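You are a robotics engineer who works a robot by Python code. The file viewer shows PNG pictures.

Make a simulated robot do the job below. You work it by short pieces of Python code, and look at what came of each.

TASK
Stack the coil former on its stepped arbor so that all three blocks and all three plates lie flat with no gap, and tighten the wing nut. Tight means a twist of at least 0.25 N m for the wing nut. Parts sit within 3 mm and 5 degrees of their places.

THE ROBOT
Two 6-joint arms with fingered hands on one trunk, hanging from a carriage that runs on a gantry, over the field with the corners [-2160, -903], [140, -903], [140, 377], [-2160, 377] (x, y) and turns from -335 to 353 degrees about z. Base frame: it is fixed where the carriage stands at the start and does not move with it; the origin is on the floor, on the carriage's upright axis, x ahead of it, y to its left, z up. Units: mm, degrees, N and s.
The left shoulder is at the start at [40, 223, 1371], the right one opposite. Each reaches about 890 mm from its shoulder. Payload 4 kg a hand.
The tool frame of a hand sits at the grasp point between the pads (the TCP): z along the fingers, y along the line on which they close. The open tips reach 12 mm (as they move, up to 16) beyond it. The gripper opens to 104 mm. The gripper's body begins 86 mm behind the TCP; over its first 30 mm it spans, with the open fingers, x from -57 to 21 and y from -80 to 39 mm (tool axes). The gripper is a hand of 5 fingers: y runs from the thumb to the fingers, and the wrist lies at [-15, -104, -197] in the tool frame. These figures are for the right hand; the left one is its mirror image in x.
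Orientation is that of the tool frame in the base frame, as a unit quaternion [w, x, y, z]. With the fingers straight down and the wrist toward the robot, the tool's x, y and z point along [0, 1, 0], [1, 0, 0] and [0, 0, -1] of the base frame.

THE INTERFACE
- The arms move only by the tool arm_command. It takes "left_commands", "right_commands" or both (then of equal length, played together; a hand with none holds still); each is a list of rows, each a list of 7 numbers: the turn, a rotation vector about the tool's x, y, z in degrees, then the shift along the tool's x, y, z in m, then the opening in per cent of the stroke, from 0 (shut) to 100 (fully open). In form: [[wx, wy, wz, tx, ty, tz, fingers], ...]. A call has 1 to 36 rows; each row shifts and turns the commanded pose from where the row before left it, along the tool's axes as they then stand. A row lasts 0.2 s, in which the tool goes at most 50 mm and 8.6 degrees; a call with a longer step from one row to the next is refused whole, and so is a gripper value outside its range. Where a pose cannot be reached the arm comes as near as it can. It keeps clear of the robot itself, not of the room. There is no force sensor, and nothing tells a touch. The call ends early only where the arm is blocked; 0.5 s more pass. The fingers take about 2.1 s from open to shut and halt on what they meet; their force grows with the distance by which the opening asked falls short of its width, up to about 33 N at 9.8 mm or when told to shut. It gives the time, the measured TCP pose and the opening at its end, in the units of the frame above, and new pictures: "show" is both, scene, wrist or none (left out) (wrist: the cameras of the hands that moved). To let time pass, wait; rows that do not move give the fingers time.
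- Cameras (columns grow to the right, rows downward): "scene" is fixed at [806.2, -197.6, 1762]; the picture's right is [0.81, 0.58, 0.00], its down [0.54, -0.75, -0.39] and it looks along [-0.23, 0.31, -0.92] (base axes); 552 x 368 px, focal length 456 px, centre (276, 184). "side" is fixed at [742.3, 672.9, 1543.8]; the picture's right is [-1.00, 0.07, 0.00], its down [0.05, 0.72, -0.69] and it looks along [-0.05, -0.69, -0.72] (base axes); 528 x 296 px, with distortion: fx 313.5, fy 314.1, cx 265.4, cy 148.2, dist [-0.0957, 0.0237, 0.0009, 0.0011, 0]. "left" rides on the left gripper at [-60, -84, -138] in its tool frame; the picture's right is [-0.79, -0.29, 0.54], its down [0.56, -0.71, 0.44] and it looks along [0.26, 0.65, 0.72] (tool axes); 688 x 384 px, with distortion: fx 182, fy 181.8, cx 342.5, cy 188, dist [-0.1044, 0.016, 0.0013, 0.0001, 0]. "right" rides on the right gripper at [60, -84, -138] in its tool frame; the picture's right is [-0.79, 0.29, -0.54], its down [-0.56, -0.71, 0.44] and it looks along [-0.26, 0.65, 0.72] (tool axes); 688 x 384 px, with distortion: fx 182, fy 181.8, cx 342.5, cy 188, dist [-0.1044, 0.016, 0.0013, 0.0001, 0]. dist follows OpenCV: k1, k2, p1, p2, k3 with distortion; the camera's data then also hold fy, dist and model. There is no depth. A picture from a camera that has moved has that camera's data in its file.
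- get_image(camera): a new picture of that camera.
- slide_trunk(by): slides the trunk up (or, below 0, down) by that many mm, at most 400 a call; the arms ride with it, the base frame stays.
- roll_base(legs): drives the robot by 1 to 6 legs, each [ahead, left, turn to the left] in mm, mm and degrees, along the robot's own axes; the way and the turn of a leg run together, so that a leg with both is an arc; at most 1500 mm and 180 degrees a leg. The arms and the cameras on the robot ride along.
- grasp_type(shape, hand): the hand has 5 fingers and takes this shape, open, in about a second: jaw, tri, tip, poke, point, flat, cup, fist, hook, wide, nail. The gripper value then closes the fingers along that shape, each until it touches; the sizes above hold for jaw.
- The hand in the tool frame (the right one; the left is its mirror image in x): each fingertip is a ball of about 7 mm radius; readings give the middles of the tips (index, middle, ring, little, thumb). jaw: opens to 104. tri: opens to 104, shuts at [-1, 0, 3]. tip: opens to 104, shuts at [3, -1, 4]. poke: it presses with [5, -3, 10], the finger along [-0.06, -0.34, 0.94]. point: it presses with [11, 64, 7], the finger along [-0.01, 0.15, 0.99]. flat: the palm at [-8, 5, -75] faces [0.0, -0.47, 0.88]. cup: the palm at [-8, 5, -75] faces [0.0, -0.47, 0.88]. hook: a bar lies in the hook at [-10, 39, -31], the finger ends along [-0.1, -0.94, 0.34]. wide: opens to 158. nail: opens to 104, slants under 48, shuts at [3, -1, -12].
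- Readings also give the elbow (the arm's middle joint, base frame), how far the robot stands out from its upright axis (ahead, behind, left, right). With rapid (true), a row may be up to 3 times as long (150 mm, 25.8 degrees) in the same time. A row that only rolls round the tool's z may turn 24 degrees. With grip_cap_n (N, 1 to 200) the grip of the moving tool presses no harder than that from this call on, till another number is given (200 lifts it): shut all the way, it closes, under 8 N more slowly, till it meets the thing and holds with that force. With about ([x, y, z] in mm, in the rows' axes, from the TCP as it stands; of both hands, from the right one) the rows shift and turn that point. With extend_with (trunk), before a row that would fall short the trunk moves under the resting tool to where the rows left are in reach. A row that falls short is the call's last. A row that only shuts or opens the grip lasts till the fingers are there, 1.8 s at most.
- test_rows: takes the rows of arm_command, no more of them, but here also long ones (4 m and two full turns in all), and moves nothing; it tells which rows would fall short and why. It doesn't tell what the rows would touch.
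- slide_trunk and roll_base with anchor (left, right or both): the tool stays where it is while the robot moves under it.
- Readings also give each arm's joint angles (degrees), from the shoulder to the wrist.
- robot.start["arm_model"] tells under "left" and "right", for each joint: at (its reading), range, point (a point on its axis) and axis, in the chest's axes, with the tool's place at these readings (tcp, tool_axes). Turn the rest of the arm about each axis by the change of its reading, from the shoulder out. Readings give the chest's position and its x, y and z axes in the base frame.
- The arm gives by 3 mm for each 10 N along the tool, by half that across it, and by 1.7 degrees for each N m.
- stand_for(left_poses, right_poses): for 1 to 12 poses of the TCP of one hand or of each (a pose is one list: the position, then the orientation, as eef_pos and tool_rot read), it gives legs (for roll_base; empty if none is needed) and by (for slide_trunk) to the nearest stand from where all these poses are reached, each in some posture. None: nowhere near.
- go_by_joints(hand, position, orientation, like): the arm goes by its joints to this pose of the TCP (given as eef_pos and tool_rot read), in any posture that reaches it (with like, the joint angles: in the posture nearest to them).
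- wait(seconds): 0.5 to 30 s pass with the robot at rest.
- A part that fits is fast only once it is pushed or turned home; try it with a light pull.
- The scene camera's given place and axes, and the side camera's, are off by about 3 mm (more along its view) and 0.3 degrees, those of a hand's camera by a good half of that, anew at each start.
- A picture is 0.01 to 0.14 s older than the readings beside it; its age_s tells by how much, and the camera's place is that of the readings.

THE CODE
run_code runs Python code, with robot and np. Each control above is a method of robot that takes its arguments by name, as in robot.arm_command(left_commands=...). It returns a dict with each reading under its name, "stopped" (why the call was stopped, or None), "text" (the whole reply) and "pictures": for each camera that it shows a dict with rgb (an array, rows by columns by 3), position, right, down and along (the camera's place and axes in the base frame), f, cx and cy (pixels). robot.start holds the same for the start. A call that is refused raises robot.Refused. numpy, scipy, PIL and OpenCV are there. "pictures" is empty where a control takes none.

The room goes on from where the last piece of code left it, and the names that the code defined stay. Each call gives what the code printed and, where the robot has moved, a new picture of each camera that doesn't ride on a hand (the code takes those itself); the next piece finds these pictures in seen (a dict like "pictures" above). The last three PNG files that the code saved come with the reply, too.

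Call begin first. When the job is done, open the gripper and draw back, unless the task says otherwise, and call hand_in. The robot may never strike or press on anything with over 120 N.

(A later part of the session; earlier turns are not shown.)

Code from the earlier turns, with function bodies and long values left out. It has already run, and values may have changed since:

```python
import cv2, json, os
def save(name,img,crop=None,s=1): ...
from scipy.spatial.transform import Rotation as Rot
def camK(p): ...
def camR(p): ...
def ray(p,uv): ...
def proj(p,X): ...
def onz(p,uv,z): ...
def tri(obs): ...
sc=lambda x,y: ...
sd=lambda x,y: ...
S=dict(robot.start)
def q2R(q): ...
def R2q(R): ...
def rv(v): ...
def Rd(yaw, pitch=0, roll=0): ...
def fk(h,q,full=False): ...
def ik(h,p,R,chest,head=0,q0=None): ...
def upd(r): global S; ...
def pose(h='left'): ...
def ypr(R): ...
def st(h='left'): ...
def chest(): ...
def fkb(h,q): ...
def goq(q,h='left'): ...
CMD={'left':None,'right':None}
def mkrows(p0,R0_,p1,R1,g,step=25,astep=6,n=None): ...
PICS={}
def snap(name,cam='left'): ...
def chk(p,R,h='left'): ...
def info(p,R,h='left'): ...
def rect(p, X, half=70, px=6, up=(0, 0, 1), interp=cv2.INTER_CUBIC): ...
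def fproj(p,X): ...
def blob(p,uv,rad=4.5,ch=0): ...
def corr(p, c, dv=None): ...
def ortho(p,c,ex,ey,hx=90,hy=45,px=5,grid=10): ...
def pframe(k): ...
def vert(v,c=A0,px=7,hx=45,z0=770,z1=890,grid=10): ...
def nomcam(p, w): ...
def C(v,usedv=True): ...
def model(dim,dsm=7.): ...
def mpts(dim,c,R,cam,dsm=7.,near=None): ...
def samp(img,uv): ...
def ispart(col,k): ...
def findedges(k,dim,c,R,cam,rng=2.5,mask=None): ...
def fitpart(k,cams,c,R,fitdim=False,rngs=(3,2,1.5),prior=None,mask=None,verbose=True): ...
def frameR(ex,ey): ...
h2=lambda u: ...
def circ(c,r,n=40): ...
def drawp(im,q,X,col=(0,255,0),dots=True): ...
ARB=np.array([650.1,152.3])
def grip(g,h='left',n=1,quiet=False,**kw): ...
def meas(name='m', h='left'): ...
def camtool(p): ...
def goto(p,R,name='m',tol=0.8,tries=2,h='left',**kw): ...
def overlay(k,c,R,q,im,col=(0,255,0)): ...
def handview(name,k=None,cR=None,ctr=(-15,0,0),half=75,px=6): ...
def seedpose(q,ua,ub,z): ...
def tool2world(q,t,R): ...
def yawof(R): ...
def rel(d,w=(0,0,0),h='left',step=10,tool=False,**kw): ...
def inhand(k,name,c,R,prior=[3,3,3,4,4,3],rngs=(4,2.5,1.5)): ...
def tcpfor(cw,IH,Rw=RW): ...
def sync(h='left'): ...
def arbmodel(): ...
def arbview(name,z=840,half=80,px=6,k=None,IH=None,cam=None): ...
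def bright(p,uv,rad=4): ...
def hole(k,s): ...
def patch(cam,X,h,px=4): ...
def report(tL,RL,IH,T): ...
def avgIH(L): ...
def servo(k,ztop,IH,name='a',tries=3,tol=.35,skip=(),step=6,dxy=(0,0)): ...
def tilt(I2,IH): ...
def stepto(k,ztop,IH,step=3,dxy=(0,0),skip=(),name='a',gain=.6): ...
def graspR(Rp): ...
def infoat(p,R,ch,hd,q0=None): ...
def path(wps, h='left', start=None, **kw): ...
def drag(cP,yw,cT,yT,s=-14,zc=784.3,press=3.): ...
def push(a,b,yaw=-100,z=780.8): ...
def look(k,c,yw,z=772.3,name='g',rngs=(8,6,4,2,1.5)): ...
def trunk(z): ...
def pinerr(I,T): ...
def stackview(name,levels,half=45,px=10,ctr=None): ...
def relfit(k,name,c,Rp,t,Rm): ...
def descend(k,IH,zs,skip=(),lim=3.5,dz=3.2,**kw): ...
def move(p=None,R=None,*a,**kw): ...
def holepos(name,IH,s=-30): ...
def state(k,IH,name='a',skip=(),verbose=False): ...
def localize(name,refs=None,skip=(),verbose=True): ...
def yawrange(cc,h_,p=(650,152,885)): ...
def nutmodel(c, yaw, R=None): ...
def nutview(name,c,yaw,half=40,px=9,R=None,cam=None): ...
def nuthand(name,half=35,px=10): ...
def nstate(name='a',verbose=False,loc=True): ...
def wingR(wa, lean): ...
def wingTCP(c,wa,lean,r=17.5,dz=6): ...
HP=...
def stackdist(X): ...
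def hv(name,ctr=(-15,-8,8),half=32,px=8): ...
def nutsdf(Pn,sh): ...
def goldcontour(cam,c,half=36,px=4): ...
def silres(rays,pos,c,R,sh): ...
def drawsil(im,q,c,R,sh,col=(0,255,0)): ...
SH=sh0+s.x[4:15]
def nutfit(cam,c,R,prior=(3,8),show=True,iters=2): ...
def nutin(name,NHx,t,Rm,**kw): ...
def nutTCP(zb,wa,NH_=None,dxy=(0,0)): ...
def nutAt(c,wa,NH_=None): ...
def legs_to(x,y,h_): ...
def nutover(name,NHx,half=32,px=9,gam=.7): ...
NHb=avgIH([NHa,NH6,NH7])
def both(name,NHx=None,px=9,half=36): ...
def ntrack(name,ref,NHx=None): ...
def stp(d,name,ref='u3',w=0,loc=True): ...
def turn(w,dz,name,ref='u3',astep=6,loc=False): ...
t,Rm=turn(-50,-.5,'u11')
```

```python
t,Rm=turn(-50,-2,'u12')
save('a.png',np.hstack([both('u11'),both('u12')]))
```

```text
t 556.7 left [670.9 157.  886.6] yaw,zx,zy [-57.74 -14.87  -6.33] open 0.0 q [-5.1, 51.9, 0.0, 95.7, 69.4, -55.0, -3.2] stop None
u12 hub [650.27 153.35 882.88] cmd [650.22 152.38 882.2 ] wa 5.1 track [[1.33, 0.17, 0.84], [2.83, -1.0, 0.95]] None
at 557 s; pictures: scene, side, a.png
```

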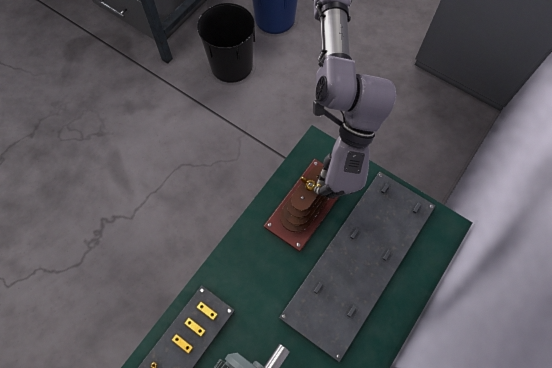

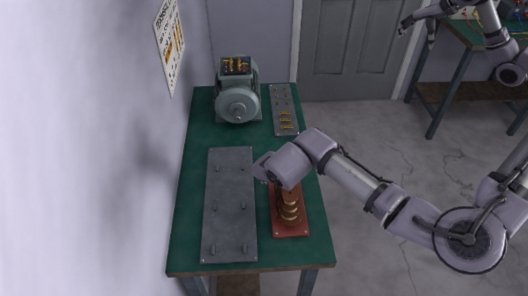

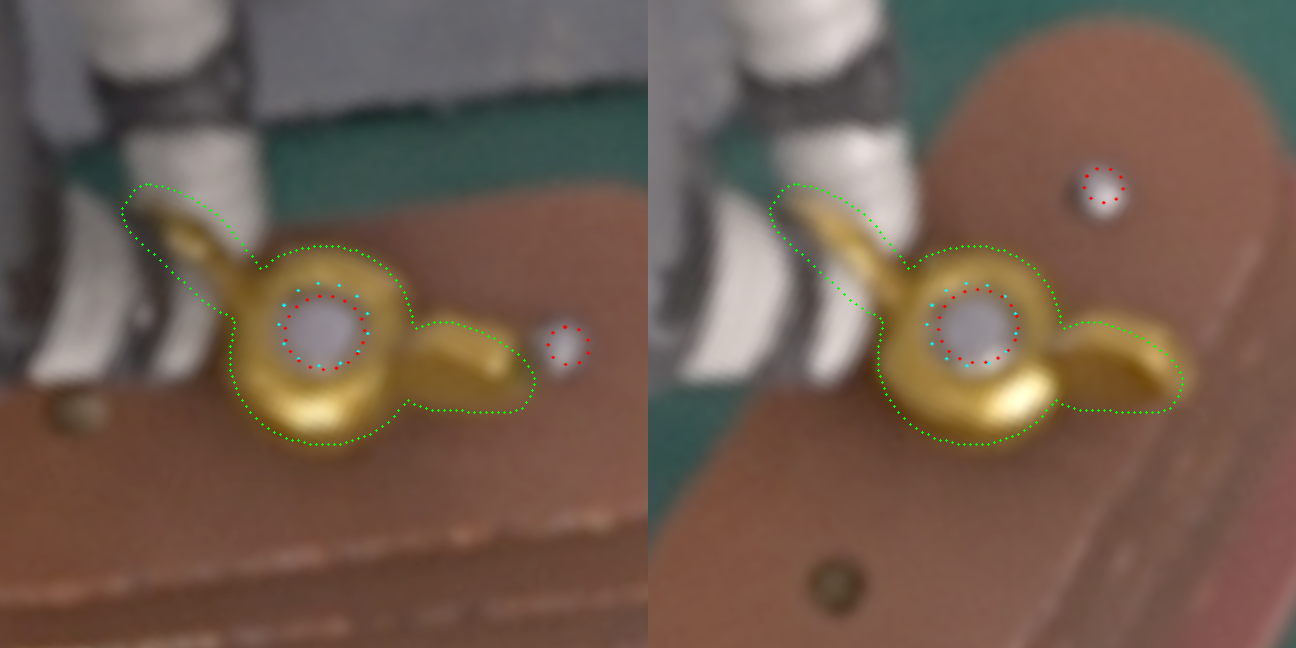

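```python
t,Rm=turn(-45,-2,'u13')
print(S['left_fingertips'][0],S['left_fingertips'][4])
save('a.png',np.hstack([both('u12'),both('u13')]))
```

```text
t 559.2 left [669.7 140.5 886.5] yaw,zx,zy [-102.8   -14.81    6.06] open 0.0 q [21.3, 40.1, 0.0, 71.0, 74.4, -92.5, -56.2] stop None
u13 hub [651.92 153.62 882.17] cmd [650.24 152.28 880.2 ] wa -39.9 track [[2.17, -1.67, 0.84], [5.33, -3.0, 0.93]] None
[-6.0, 5.5, 4.2] [-0.6, -7.5, 3.0]
at 560 s; pictures: scene, side, a.png
```

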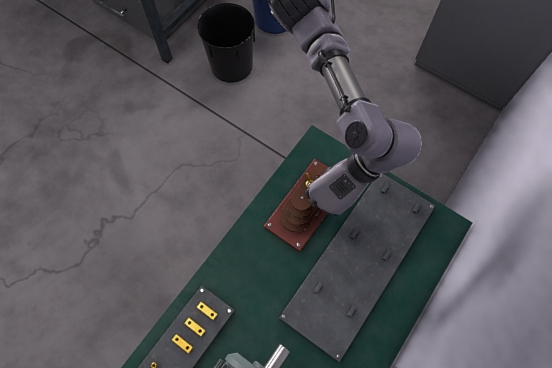

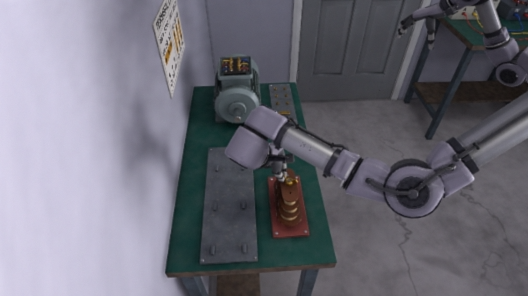

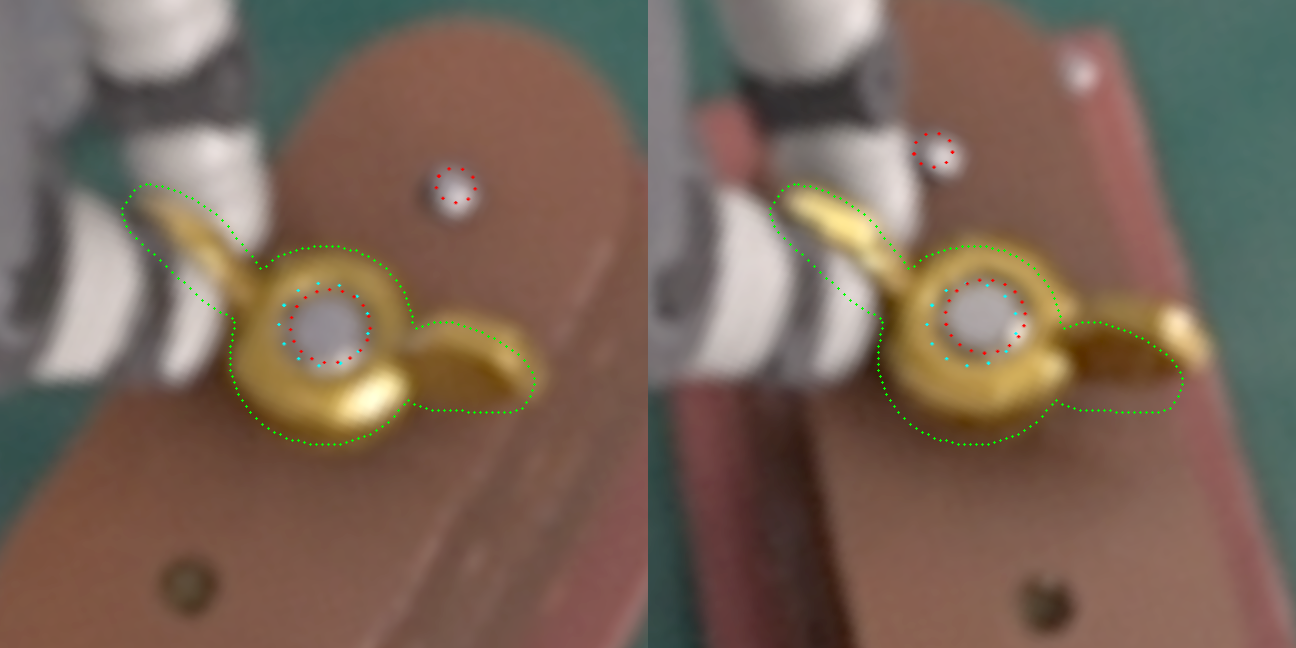

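```python
t,Rm=stp((-.5,-.5,3),'u14',ref='u13',loc=False);t,Rm=stp((0,0,3),'u15',ref='u13',loc=False);print(CMD['left'][0]+CMD['left'][1]@NHb[0])
save('a.png',np.hstack([both(n,px=7) for n in ('u13','u14','u15')]))
```

```text
u14 hub [649.27 151.51 883.11] wa -40.2 track [[-1.33, 1.67, 0.94], [-2.83, 3.67, 0.91]] None
u15 hub [648.04 152.06 883.86] wa -39.6 track [[-2.5, 2.0, 0.9], [-4.67, 5.33, 0.87]] None
[649.74 151.78 886.2 ]
at 563 s; pictures: scene, side, a.png
```

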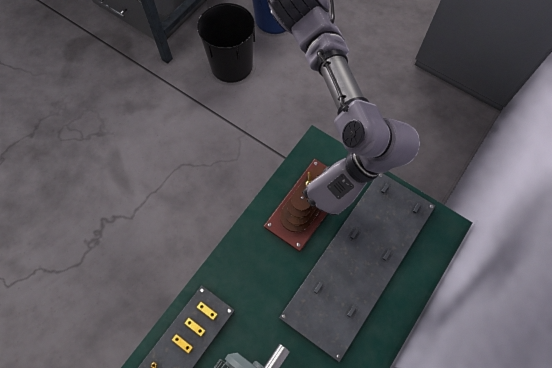

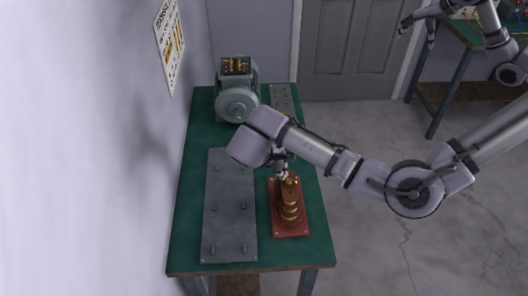

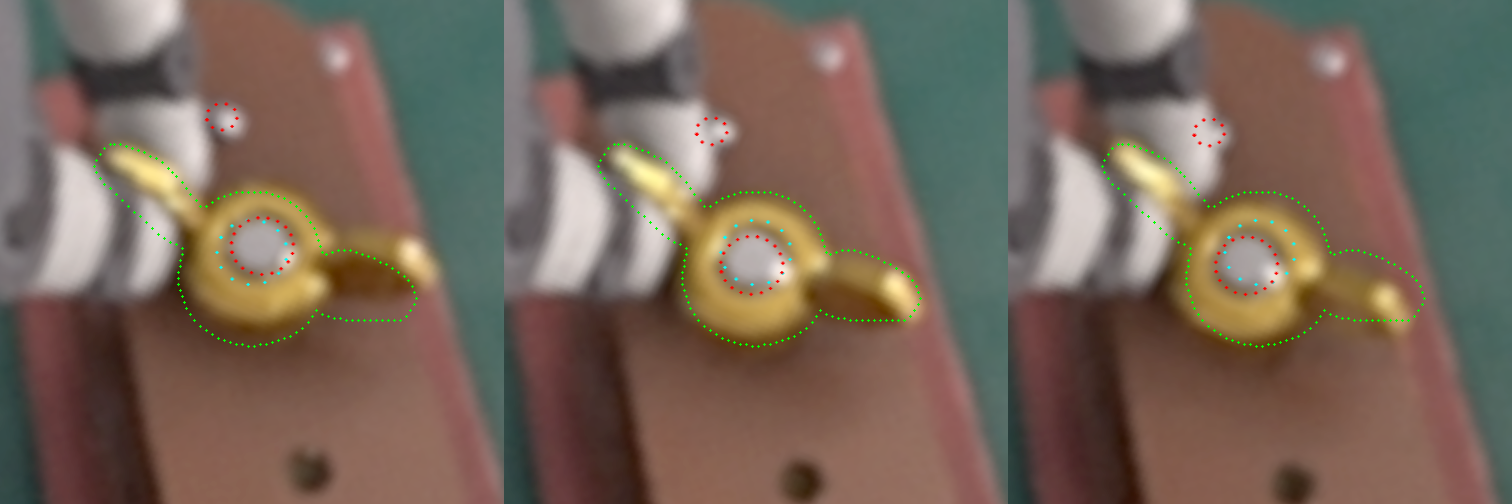

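```python
t,Rm=stp((.3,.4,-3.2),'u16',ref='u13',loc=False)
grip(22);print(S['left_fingertips'])
t,Rm=meas('u17')
p,R=CMD['left'];move(p+[0,0,35],R,step=6);t,Rm=meas('u18')
c0=np.array([ARB[0],ARB[1],882.]);
c,Rn,im,sd=nutfit(C('u18'),c0,rv([0,0,-40]));print(c,yawof(Rn),Rn[:,2],sd)
save('a.png',np.hstack([both(n,px=7) for n in ('u16','u17')]));save('b.png',im)
```

```text
u16 hub [648.91 152.39 883.87] wa -40.0 track [[-1.83, 1.83, 0.9], [-3.67, 5.0, 0.86]] None
22 open 22.0 [[-7.5, 16.3, 3.6], [9.9, -3.8, -47.8], [26.2, -7.0, -56.6], [42.2, -10.7, -62.7], [-0.2, -18.8, 3.4]] [666.1, 140.1, 888.0] None
[[-7.5, 16.3, 3.6], [9.9, -3.8, -47.8], [26.2, -7.0, -56.6], [42.2, -10.7, -62.7], [-0.2, -18.8, 3.4]]
t 567.5 left [667.3 138.9 921.5] yaw,zx,zy [-102.99  -14.95    6.66] open 22.1 q [21.3, 42.6, 0.0, 76.6, 76.7, -95.2, -50.8] stop None
[649.98 155.91 894.51] -42.451333104489954 [-0.06  0.03  1.  ] [0.16 0.4  1.18 0.76 0.86 0.55]
at 568 s; pictures: scene, side, a.png, b.png
```

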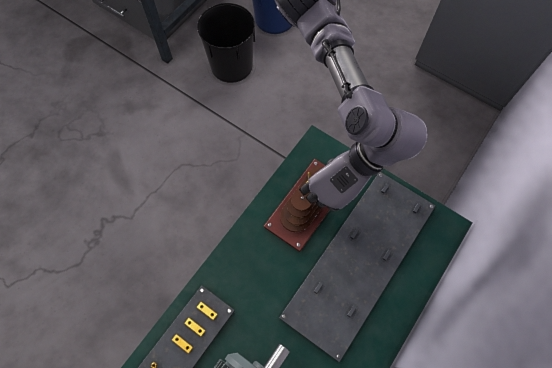

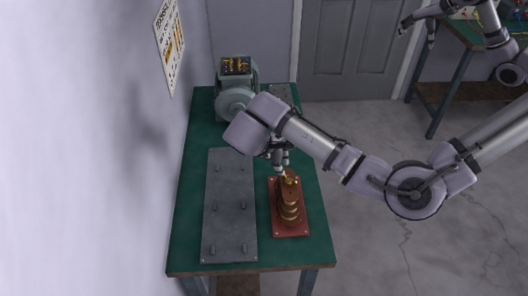

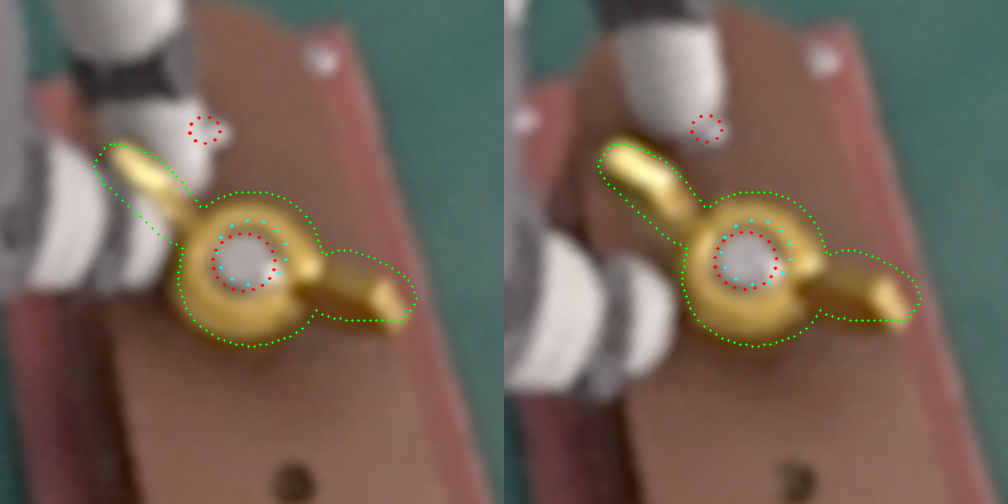

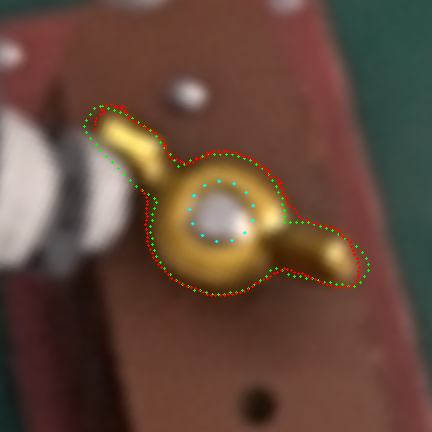

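```python
p,R=CMD['left'];path([(p+[0,0,30],R,12,5),(np.array([640,190,955.]),Rd(-40,-5),12,7),(np.array([620,230,950.]),Rd(0,-5),12,7)])
upd(robot.grasp_type(shape='poke',hand='left'));st('left');print(S['left_fingertips'],S['left_opening'])
sync()
for p,R in [((600,265,915),Rd(15,-10)),((595,275,850),Rd(24,-48)),((595,275,865),Rd(24,-48))]:
    info(p,R);print(stackdist(np.array(p)+HP@R.T).min())
print(HP)
save('a.png',PICS['s']['rgb'],None,2);save('b.png',PICS['c3']['rgb'],None,2)
```

```text
t 570.6 left [649.8 172.4 953.4] yaw,zx,zy [-60.3   -3.41  -2.33] open 22.1 q [-35.0, 83.4, 0.0, 114.6, 50.0, -25.4, 33.5] stop None
t 572.2 left [649.8 172.6 953.2] yaw,zx,zy [-60.06  -3.44  -2.22] open 0.0 q [-35.0, 83.3, 0.0, 114.6, 50.1, -25.5, 33.4] stop None
[[-4.8, -2.5, 2.7], [9.6, -3.6, -42.3], [26.5, -7.2, -53.6], [42.7, -9.6, -55.5], [-13.8, 0.5, -35.3]] 0.0
q [-25.92  30.83   0.   122.08 -19.02 -84.96  82.14] 0.0 21.9 elbow [ 286.03  501.7  1060.28] wrist [ 463.71  243.94 1091.11] cam [ 512.48  179.43 1036.32]
82.604556582833
q [-21.22   9.56   0.    84.8  -83.06 -72.72 116.06] 0.0 32.6 elbow [ 199.26  419.66 1012.02] wrist [391.17 200.59 904.33] cam [474.37 155.61 879.92]
62.07078646527938
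q [-22.05   9.9    0.    88.26 -81.92 -73.19 113.34] 0.0 32.9 elbow [ 197.83  424.5  1013.75] wrist [391.18 200.59 919.33] cam [474.37 155.61 894.92]
67.68697102233223
[[  -8.  -20.    5.]
 [ -10.  -40.  -25.]
 [ -20.  -55.  -55.]
 [  15.  -55.  -55.]
 [ -21.  -80.  -90.]
 [  57.  -80.  -90.]
 [ -21.   39.  -86.]
 [  57.   39.  -86.]
 [ -15.   35.  -25.]
 [ -18.   50.  -55.]
 [  18.   50.  -35.]
 [  58.   35.  -45.]
 [ -80. -100. -125.]
 [ -45. -105. -125.]
 [ -70.  -65. -125.]]
at 573 s; pictures: scene, side, a.png, b.png
```

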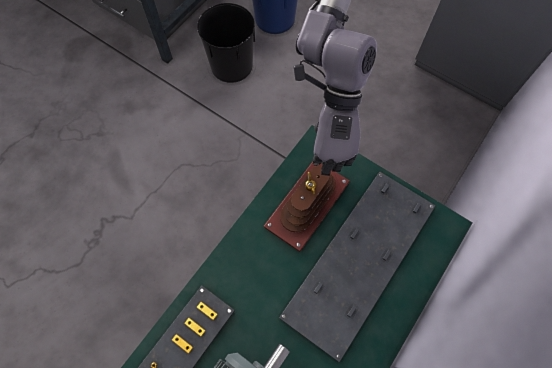

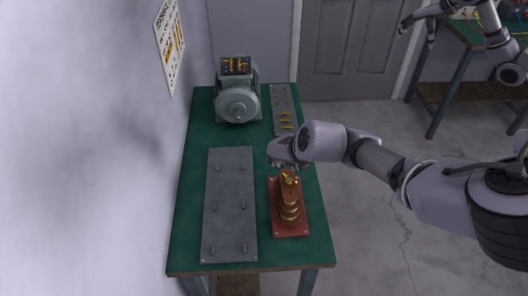

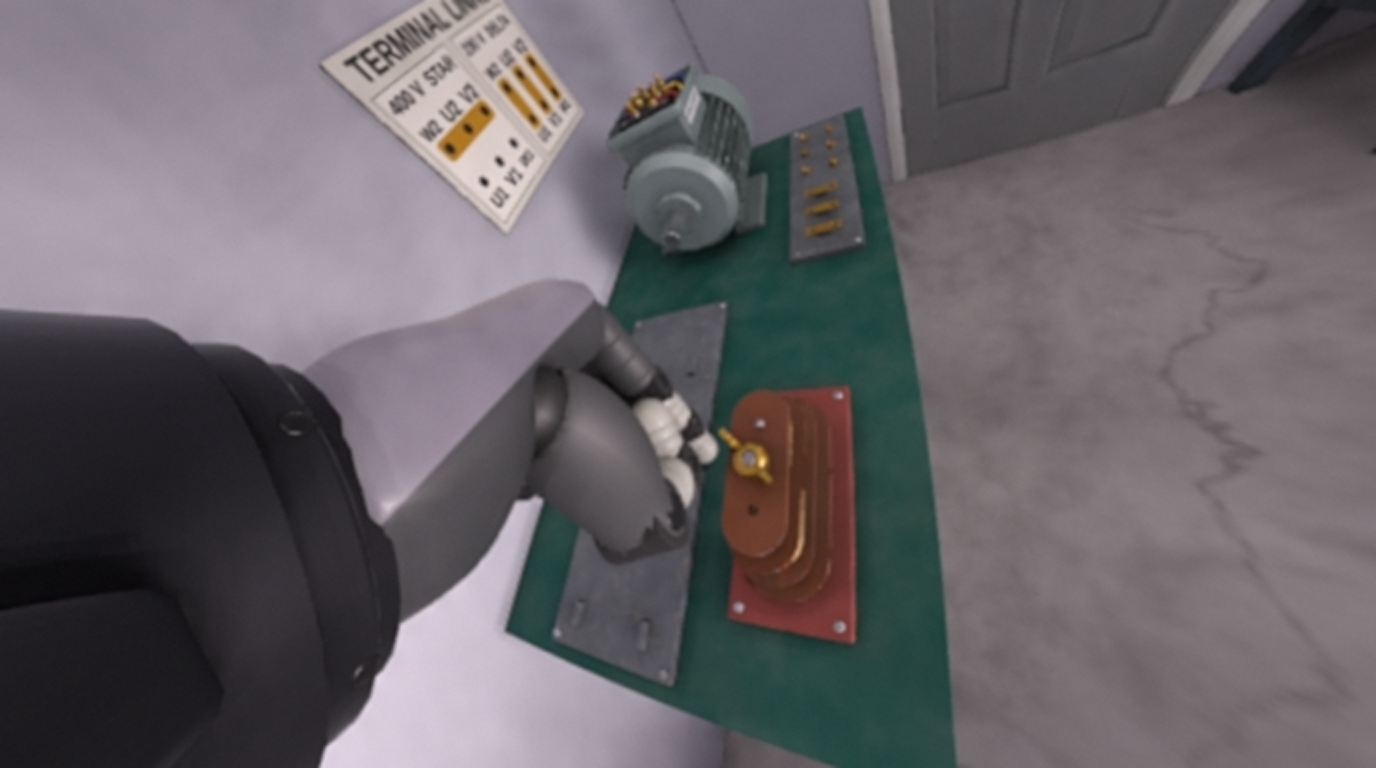

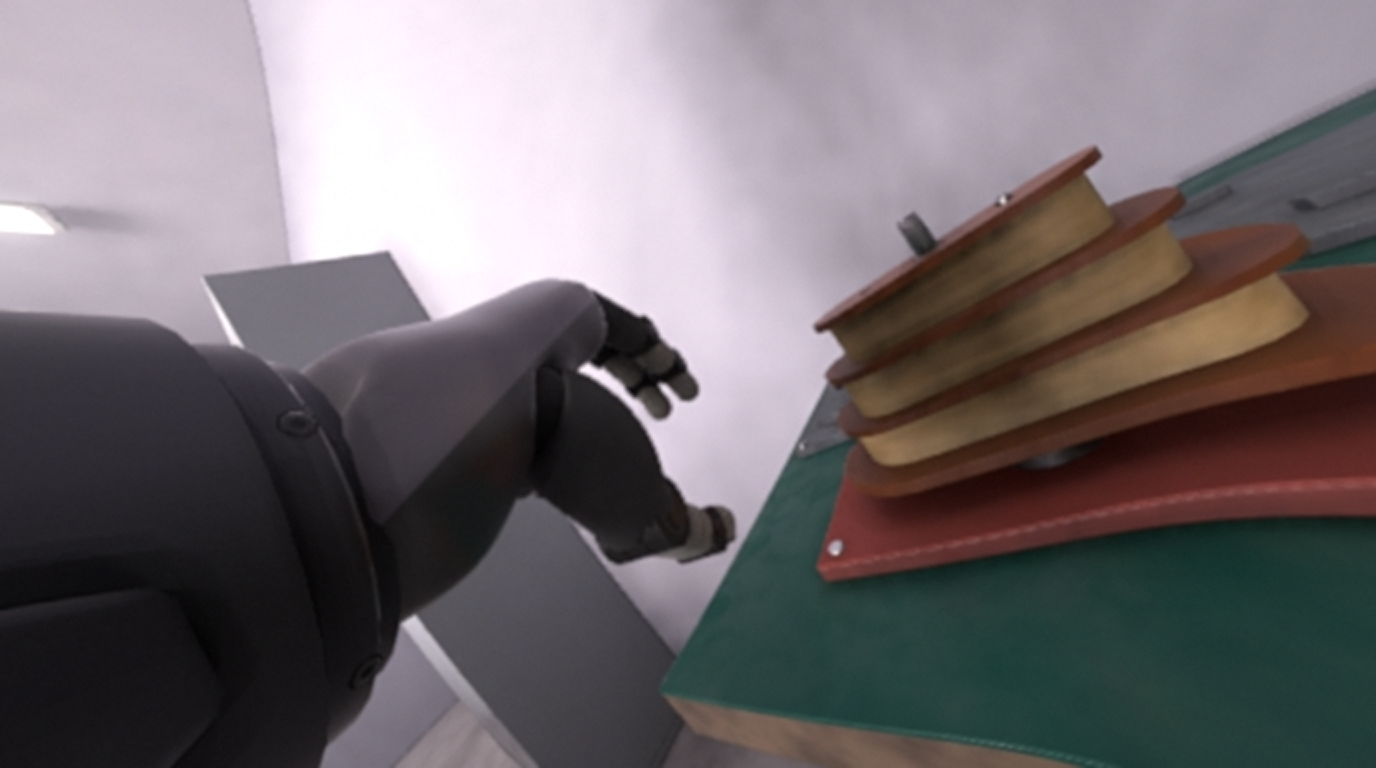

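```python
def trace(wps,n=6,q=None,start=None):
    q=np.array(q if q is not None else S['left_joint angles']);ch,hd=chest();p0,R0=start or CMD['left']
    for p1,R1 in wps:
        p1=np.array(p1,float);d=Rot.from_matrix(R1@R0.T).as_rotvec()
        for s in np.linspace(0,1,n+1)[1:]:
            p=p0+s*(p1-p0);R=Rot.from_rotvec(s*d).as_matrix()@R0;q,e,m=ik('left',p,R,ch,hd,list(q));print(p.round(),q.round(),'e %.1f m %.0f sd %.0f'%(e,m,stackdist(p+HP@R.T).min()))
        p0,R0=p1,R1;print()
A=nutAt((650,152,945),10,NHb);B=nutAt((650,170,940),70,NHb)
trace([A,B,((600,265,915),Rd(15,-10))],4)
print(ypr(Rd(15,-10)),ypr(B[1]))
```

```text
[655. 168. 952.] [-44.  94.   0. 111.  44. -13.  50.] e 0.0 m 22 sd 72
[660. 164. 951.] [-48.  99.   0. 108.  42.  -7.  60.] e 0.0 m 18 sd 70
[665. 161. 950.] [-52. 103.   0. 104.  37.  -1.  71.] e 0.0 m 14 sd 69
[671. 157. 949.] [-54. 106.   0. 102.  44.   3.  70.] e 1.1 m 12 sd 68

[667. 165. 948.] [-51.  98.   0. 104.  12.  -8. 106.] e 0.0 m 15 sd 67
[663. 174. 947.] [-48.  92.   0. 111.  13. -24. 112.] e 0.0 m 18 sd 67
[660. 182. 945.] [-50.  93.   0. 115.   9. -37. 129.] e 0.0 m 16 sd 67
[656. 190. 944.] [-54.  99.   0. 119.  10. -49. 148.] e 0.0 m 12 sd 67

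[642. 209. 937.] [-58. 100.   0. 122.   8. -57. 150.] e 0.0 m 8 sd 71
[628. 228. 930.] [-62. 103.   0. 124.   7. -65. 154.] e 0.0 m 4 sd 67
[614. 246. 922.] [-68. 107.   0. 126.   8. -72. 160.] e 0.0 m -2 sd 71
[600. 265. 915.] [-73. 113.   0. 128.  10. -79. 166.] e 0.0 m -7 sd 83

[15.    9.66  2.58] [  7.13  -1.31 -16.35]
at 573 s; pictures: none, as the robot has not moved
```

```python
A0=nutAt((650,152,940),-30,NHb);A=nutAt((650,152,935),10,NHb);B=nutAt((650,170,935),70,NHb)
trace([A0,A,B,((600,265,915),Rd(15,-14))],5)
```

```text
[653. 166. 952.] [-46. 100.   0. 110.  61.  -8.  32.] e 0.0 m 20 sd 72
[657. 160. 950.] [-50. 112.   0. 109.  94.  -1.   5.] e 9.7 m 16 sd 69
[661. 154. 948.] [-61. 114.   0.  91.  20.  23.  74.] e 0.0 m 5 sd 66
[665. 149. 946.] [-66. 119.   0.  85.  24.  34.  71.] e 0.0 m -0 sd 64
[669. 143. 944.] [-72. 125.   0.  77.  26.  44.  70.] e 0.0 m -6 sd 63

[669. 146. 943.] [-69. 122.   0.  82.  27.  37.  72.] e 0.0 m -3 sd 62
[670. 148. 942.] [-66. 118.   0.  87.  30.  30.  74.] e 0.0 m -0 sd 61
[670. 151. 941.] [-63. 115.   0.  91.  34.  22.  74.] e 0.0 m 3 sd 60
[670. 154. 940.] [-60. 112.   0.  97.  44.  13.  68.] e 0.0 m 6 sd 59
[671. 157. 939.] [-56. 117.   0. 104. 104.   7.  19.] e 0.0 m 10 sd 58

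[668. 164. 939.] [-54. 121.   0. 104. 153.   9. -15.] e 0.0 m 11 sd 58
[665. 170. 939.] [-53. 122.   0. 104. 180.  14. -31.] e 0.0 m -16 sd 59
[662. 177. 939.] [ -53.  122.    0.  107. -168.   22.  -33.] e 0.0 m -4 sd 60
[659. 184. 939.] [ -54.  125.    0.  109. -162.   31.  -25.] e 0.0 m 2 sd 61
[656. 190. 939.] [ -57.  130.    0.  111. -156.   38.  -14.] e 0.0 m 8 sd 62

[645. 205. 934.] [ -59.  133.    0.  114. -156.   46.  -11.] e 0.0 m 7 sd 66
[634. 220. 930.] [ -63.  137.    0.  117. -155.   53.   -7.] e 0.0 m 3 sd 64
[622. 235. 925.] [ -68.  141.    0.  118. -153.   59.   -2.] e 0.0 m -2 sd 65
[611. 250. 920.] [ -72.  146.    0.  119. -149.   64.    2.] e 0.0 m -6 sd 71
[600. 265. 915.] [ -77.  151.    0.  119. -145.   69.    6.] e 0.0 m -11 sd 82
at 573 s; pictures: none, as the robot has not moved
```

```python
p,R=CMD['left'];ch,hd=chest();print(ch,hd,S['trunk travel left (down, up)'])
for q0 in ([-35,83,0,114,50,-25,33],[-5,52,0,96,69,-55,-3],[-20,65,0,110,60,-40,10]):
    print(ik('left',p,R,ch,hd,q0))
q0=np.array(S['left_joint angles'])
for nm,d,w in [('x',(10,0,0),(0,0,0)),('y',(0,10,0),(0,0,0)),('z',(0,0,10),(0,0,0)),('rx',(0,0,0),(2,0,0)),('ry',(0,0,0),(0,2,0)),('rz',(0,0,0),(0,0,2))]:
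    for s in (1,-1): print(nm,s,(ik('left',p+s*np.array(d),rv(s*np.array(w))@R,ch,hd,list(q0))[0]).round())
```

```text
[  19.2  198.3 1339.3] -50.14014168458533 [-513.0, 287.0]
(array([-35.11,  83.72,   0.  , 114.44,  50.24, -25.28,  33.58]), np.float64(0.6799544493262123), np.float64(29.561278199998128))
(array([-35.11,  83.72,   0.  , 114.44,  50.24, -25.28,  33.58]), np.float64(0.679954448135709), np.float64(29.561251490871143))
(array([-35.11,  83.72,   0.  , 114.44,  50.24, -25.28,  33.58]), np.float64(0.6799544477625866), np.float64(29.56125885971028))
x 1 [-27.  77.   0. 113.  57. -33.  22.]
x -1 [-36.  83.   0. 116.  47. -26.  36.]
y 1 [-35.  84.   0. 114.  52. -25.  32.]
y -1 [-23.  71.   0. 115.  55. -40.  20.]
z 1 [-33.  84.   0. 115.  53. -28.  32.]
z -1 [-27.  73.   0. 114.  54. -35.  22.]
rx 1 [-27.  76.   0. 115.  54. -36.  24.]
rx -1 [-36.  84.   0. 114.  49. -22.  35.]
ry 1 [-37.  87.   0. 114.  54. -22.  34.]
ry -1 [-36.  83.   0. 115.  44. -25.  37.]
rz 1 [-35.  83.   0. 115.  47. -26.  38.]
rz -1 [-35.  84.   0. 114.  54. -25.  29.]
at 573 s; pictures: none, as the robot has not moved
```

```python
p,R=CMD['left'];move(p+[8,-18,-10],rv([4,-3,0])@R,step=6,astep=2)
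if S['left_joint angles'][1]<70:
    A=nutAt((650,152,930),10,NHb);B=nutAt((650,160,930),70,NHb)
    trace([A,B,((600,265,915),Rd(15,-14)),((595,275,850),Rd(24,-48))],4)
```

```text
t 573.9 left [658.9 154.8 943.5] yaw,zx,zy [-59.87  -0.45   1.66] open 0.0 q [-12.9, 57.1, 0.0, 113.5, 47.6, -55.8, 11.8] stop None
[661. 155. 941.] [-12.  58.   0. 111.  53. -54.  12.] e 0.0 m 33 sd 57
[664. 155. 939.] [-11.  59.   0. 109.  58. -53.  12.] e 0.0 m 35 sd 56
[667. 156. 937.] [-11.  60.   0. 106.  63. -52.  12.] e 0.0 m 38 sd 54
[671. 157. 934.] [-10.  60.   0. 103.  69. -52.  11.] e 0.0 m 41 sd 53

[667. 163. 934.] [-17.  62.   0. 109.  52. -46.  38.] e 0.0 m 35 sd 53
[663. 169. 934.] [-21.  59.   0. 113.  35. -50.  62.] e 0.0 m 31 sd 53
[660. 175. 934.] [-20.  53.   0. 116.  22. -60.  77.] e 0.0 m 28 sd 54
[656. 180. 934.] [-17.  45.   0. 117.  12. -73.  86.] e 0.0 m 27 sd 54

[642. 201. 929.] [-19.  41.   0. 120.   3. -77.  86.] e 0.0 m 24 sd 61
[628. 223. 925.] [-22.  36.   0. 121.  -7. -80.  84.] e 0.0 m 23 sd 61
[614. 244. 920.] [-24.  32.   0. 121. -17. -82.  82.] e 0.0 m 23 sd 67
[600. 265. 915.] [-26.  27.   0. 120. -26. -82.  81.] e 0.0 m 24 sd 82

[599. 268. 899.] [-25.  19.   0. 113. -42. -76.  84.] e 0.0 m 31 sd 75
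[598. 270. 882.] [-25.  14.   0. 105. -57. -71.  93.] e 0.0 m 37 sd 71
[596. 272. 866.] [-24.  11.   0.  95. -71. -70. 104.] e 0.0 m 34 sd 67
[595. 275. 850.] [-21.   9.   0.  84. -83. -73. 116.] e 0.0 m 32 sd 62
at 574 s; pictures: scene, side
```

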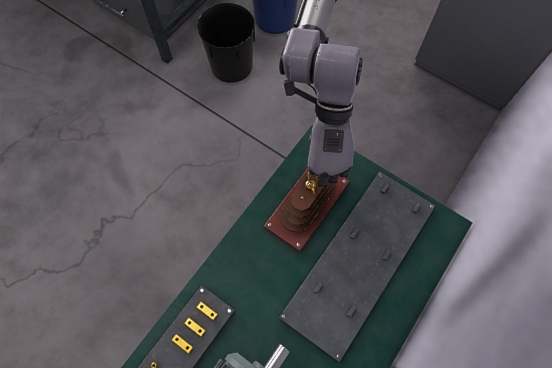

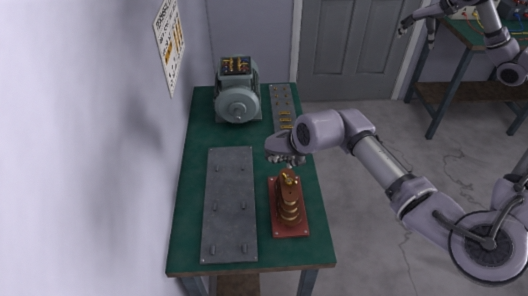

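```python
SV=(np.array([640,282,840.]),Rd(24,-48));V1=(np.array([625,200,930.]),Rd(10,-10));V2=(np.array([625,275,905.]),Rd(20,-25))
trace([V1,V2,SV],3);info(*SV)
path([(V1[0],V1[1],15,6),(V2[0],V2[1],15,5),(SV[0],SV[1],10,4)])
t,Rm=meas('w1')
def sideview(name,half=40,px=12,c=(ARB[0],ARB[1],874)):
    cam=C(name);im,q=rect(cam,c,half,px);im=(255*(im/255.)**.75).astype(np.uint8).copy()
    for z in range(860,900,5):
        u=proj(q,np.array([[ARB[0],ARB[1],z]]))[0];cv2.line(im,(20,int(u[1])),(60,int(u[1])),(0,255,255),1);cv2.putText(im,str(z),(62,int(u[1])+4),0,.4,(0,255,255),1)
    return im,q
save('a.png',sideview('w1')[0]);save('b.png',PICS['w1']['rgb'],None,2)
```

```text
[647. 169. 939.] [-18.  50.   0. 119.  20. -61.  41.] e 0.0 m 25 sd 59
[636. 185. 934.] [-16.  35.   0. 120.  -2. -74.  55.] e 0.0 m 24 sd 61
[625. 200. 930.] [-12.  21.   0. 117. -22. -85.  67.] e 0.0 m 27 sd 62

[625. 225. 922.] [-16.  22.   0. 116. -29. -82.  73.] e 0.0 m 28 sd 55
[625. 250. 913.] [-20.  22.   0. 113. -35. -79.  80.] e 0.0 m 31 sd 56
[625. 275. 905.] [-23.  22.   0. 110. -42. -77.  88.] e 0.0 m 34 sd 67

[630. 277. 883.] [-22.  18.   0. 101. -55. -72.  96.] e 0.0 m 41 sd 60
[635. 280. 862.] [-20.  16.   0.  90. -68. -70. 107.] e 0.0 m 39 sd 53
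[640. 282. 840.] [-17.  14.   0.  78. -80. -71. 118.] e 0.0 m 37 sd 45

q [-16.54  13.94   0.    77.82 -79.57 -70.77 118.3 ] 0.0 36.9 elbow [ 237.41  415.4  1011.64] wrist [436.17 207.6  894.33] cam [519.37 162.61 869.92]
t 579.3 left [639.7 282.2 838.4] yaw,zx,zy [24.27 42.8  17.71] open 0.0 q [-16.6, 13.8, 0.0, 77.5, -79.8, -70.8, 118.7] stop None
at 580 s; pictures: scene, side, a.png, b.png
```

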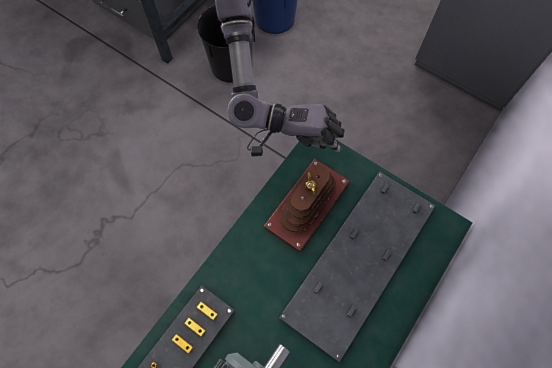

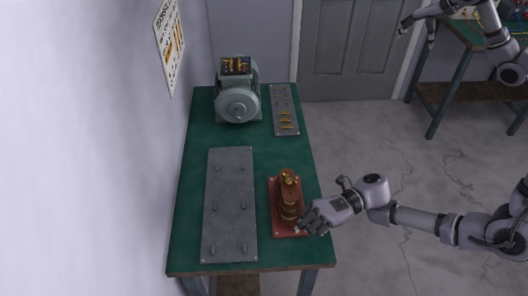

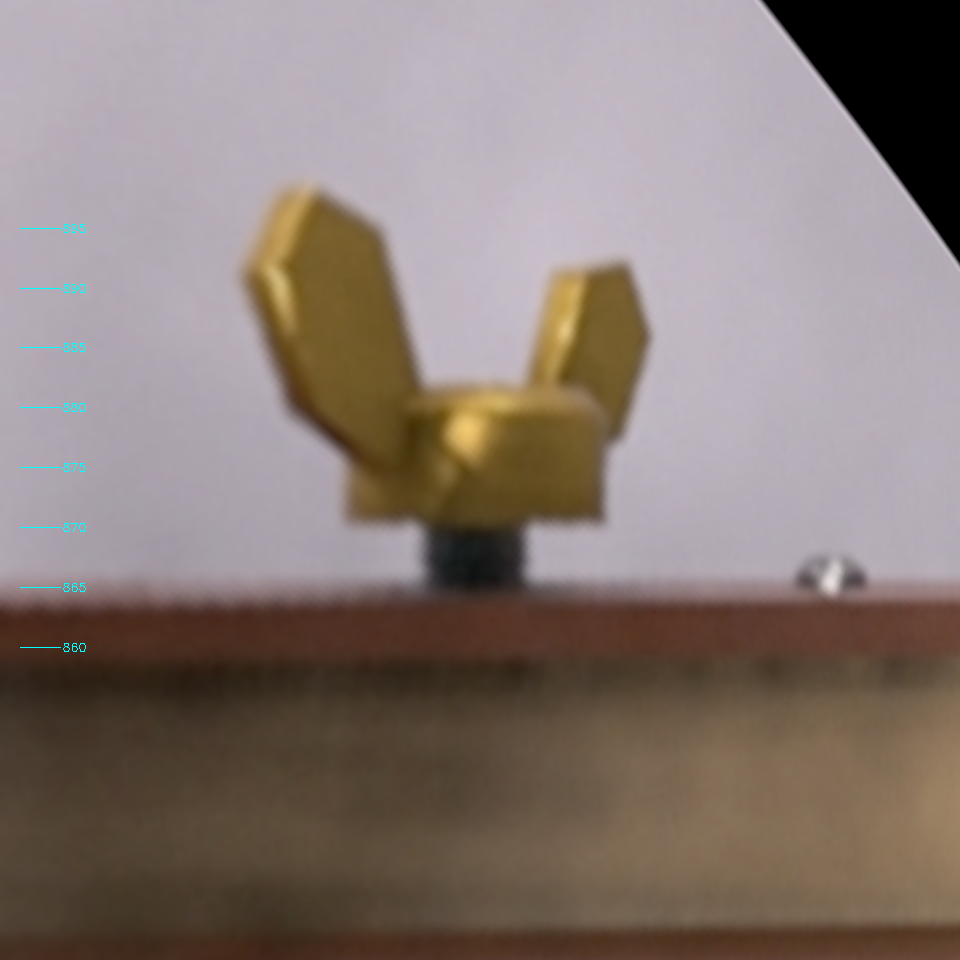

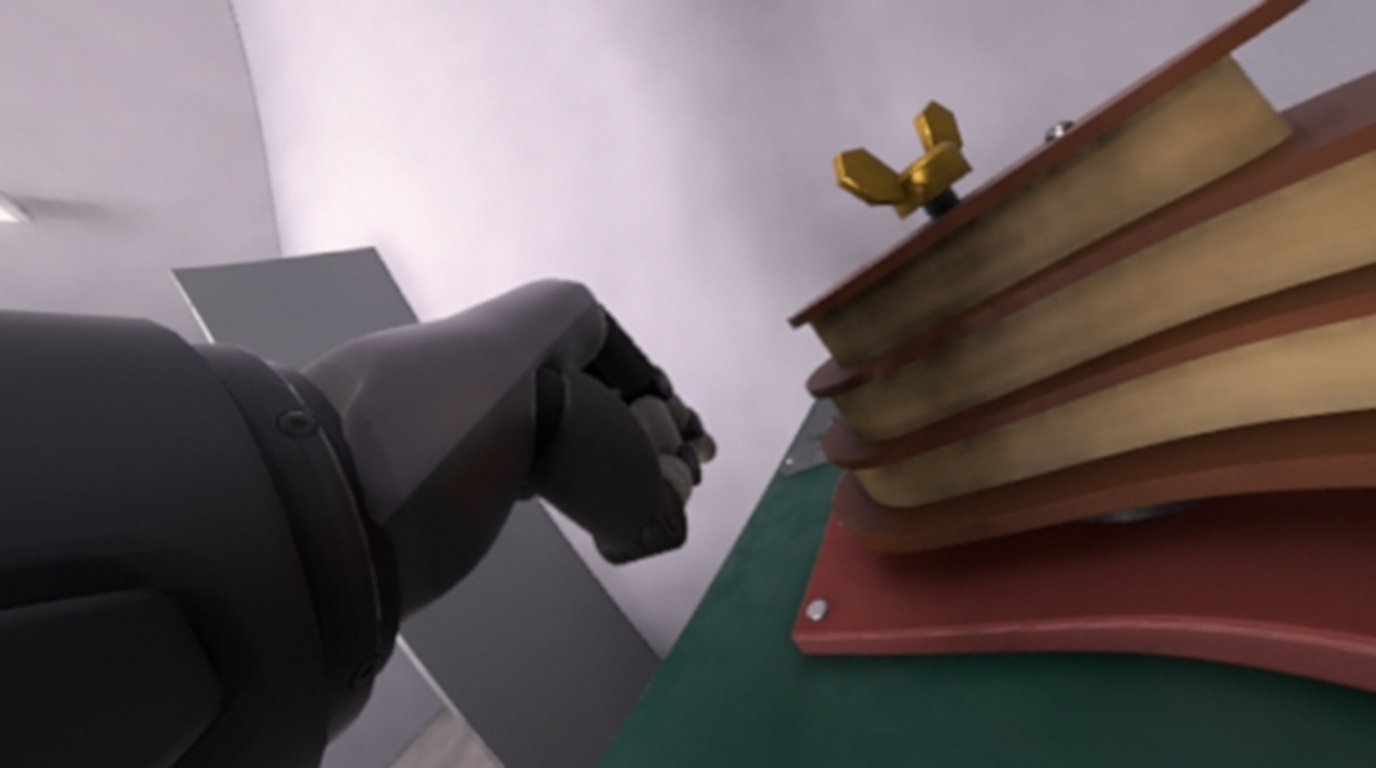

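```python
RP=Rd(10,-14);FT=np.array([-4.8,-2.5,2.7])
def fpos(a,z,r=20.,R=None):
    R=RP if R is None else R
    return np.array([ARB[0]+r*np.cos(np.radians(a)),ARB[1]+r*np.sin(np.radians(a)),z])-R@FT
for a in (0,90,180,270): info(fpos(a,885),RP)
path([(V2[0],V2[1],12,5),(fpos(48,925),RP,15,5)])
t,Rm=goto(fpos(48,906),RP,'x0',step=5,tol=1.2,tries=1)
def topv(name,z=884,half=45,px=8):
    cam=C(name);im,q=rect(cam,(ARB[0],ARB[1],z),half,px);return (255*(im/255.)**.75).astype(np.uint8).copy(),q
def nutdraw(name,zt,wa,half=45,px=8):
    im,q=topv(name,zt,half,px);drawsil(im,q,np.array([ARB[0],ARB[1],zt]),rv([0,0,wa]),SH);return im
save('a.png',nutdraw('x0',881.5,-42));print(S['left_fingertips'])
```

```text
q [ -2.55  15.04   0.    98.72 -31.01 -72.92  67.27] 0.0 38.0 elbow [ 294.52  356.91 1006.98] wrist [ 521.64  146.17 1054.36] cam [ 568.29   78.3  1001.8 ]
q [ -7.63  15.97   0.   103.65 -30.74 -73.73  68.6 ] 0.0 39.0 elbow [ 279.88  382.89 1008.4 ] wrist [ 501.64  166.17 1054.36] cam [ 548.29   98.3  1001.8 ]
q [ -6.67  10.42   0.   104.08 -35.49 -74.03  66.48] 0.0 33.4 elbow [ 257.99  358.51 1000.66] wrist [ 481.64  146.17 1054.36] cam [ 528.29   78.3  1001.8 ]
q [ -1.8    9.99   0.    99.18 -35.53 -73.39  65.76] 0.0 33.0 elbow [ 274.49  334.75 1000.65] wrist [ 501.64  126.17 1054.36] cam [ 548.29   58.3  1001.8 ]
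t 583.0 left [662.9 172.2 928.1] yaw,zx,zy [ 9.9  13.81  2.31] open 0.0 q [-4.8, 18.3, 0.0, 107.9, -27.5, -79.6, 65.0] stop None
goto [664.39 172.2  909.22] err [-1.78 -0.59 -0.34] [-0.36 -0.03  0.12] q [-5.1, 17.6, 0.0, 104.6, -28.5, -76.6, 66.3] None
[[-4.9, -1.2, 2.3], [9.5, -4.4, -47.1], [25.8, -6.6, -55.4], [42.2, -10.1, -61.5], [-5.1, -3.0, -40.9]]
at 586 s; pictures: scene, side, a.png
```

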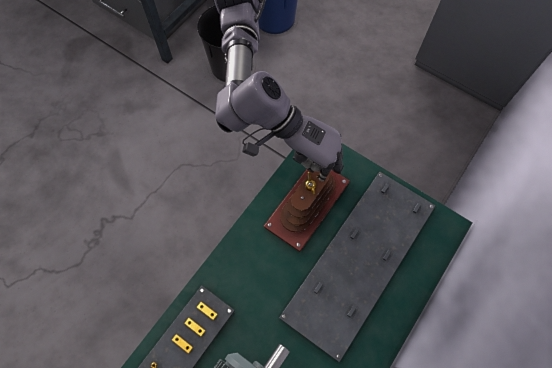

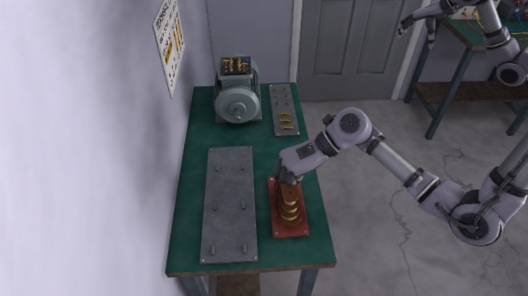

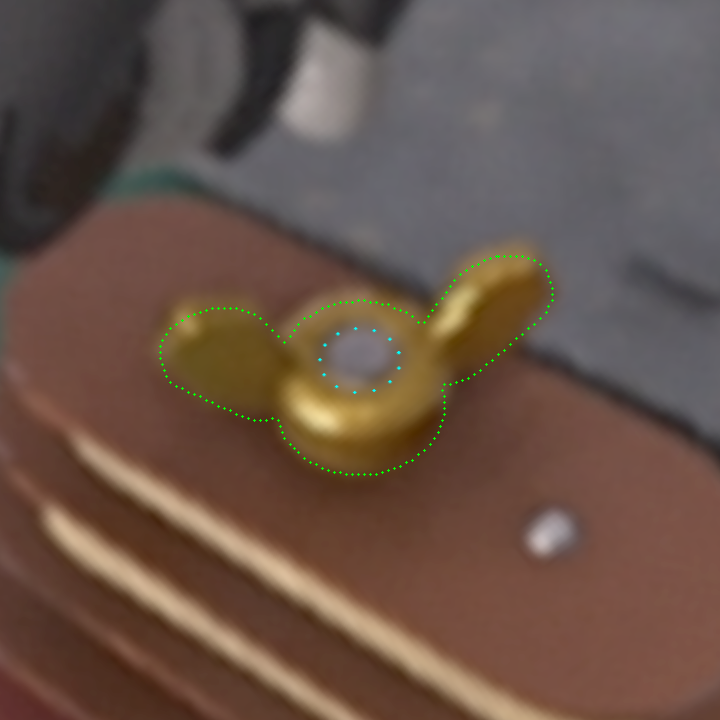

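```python
FT=np.array(S['left_fingertips'][0]);sync()
move(fpos(48,888),RP,step=5)
CR={'a':48.,'z':888.}
def crank(da,dz,name,astep=15,r=20.):
    n=int(np.ceil(abs(da)/astep));wps=[(fpos(CR['a']+da*i/n,CR['z']+dz*i/n,r),RP,50,8) for i in range(1,n+1)]
    path(wps);CR['a']+=da;CR['z']+=dz
    t,Rm=meas(name);f=t+Rm@np.array(S['left_fingertips'][0]);d=f[:2]-np.array(ARB[:2]);a=np.degrees(np.arctan2(d[1],d[0]))
    print(name,'cmd a %.0f'%CR['a'],'lag %.1f'%((a-CR['a']+180)%360-180),'r %.1f z %.1f'%(np.hypot(*d),f[2]),'tip',S['left_fingertips'][0],'err',(t-CMD['left'][0]).round(1))
    return a
a=crank(-243,-.7,'x1')
save('a.png',nutdraw('x1',881,a-26.6));save('b.png',PICS['x1']['rgb'],None,2)
```

```text
t 587.4 left [662.6 168.8 889.9] yaw,zx,zy [ 9.99 13.98  2.34] open 0.0 q [-5.6, 16.1, 0.0, 101.6, -30.4, -73.3, 68.2] stop None
t 591.2 left [630.7 158.8 889.1] yaw,zx,zy [10.01 13.83  2.17] open 0.0 q [-7.5, 10.7, 0.0, 104.9, -35.3, -73.9, 66.8] stop None
x1 cmd a -195 lag 10.3 r 22.6 z 885.9 tip [-5.5, -3.4, 2.1] err [-1.2 -2.3 -1.1]
at 592 s; pictures: scene, side, a.png, b.png
```

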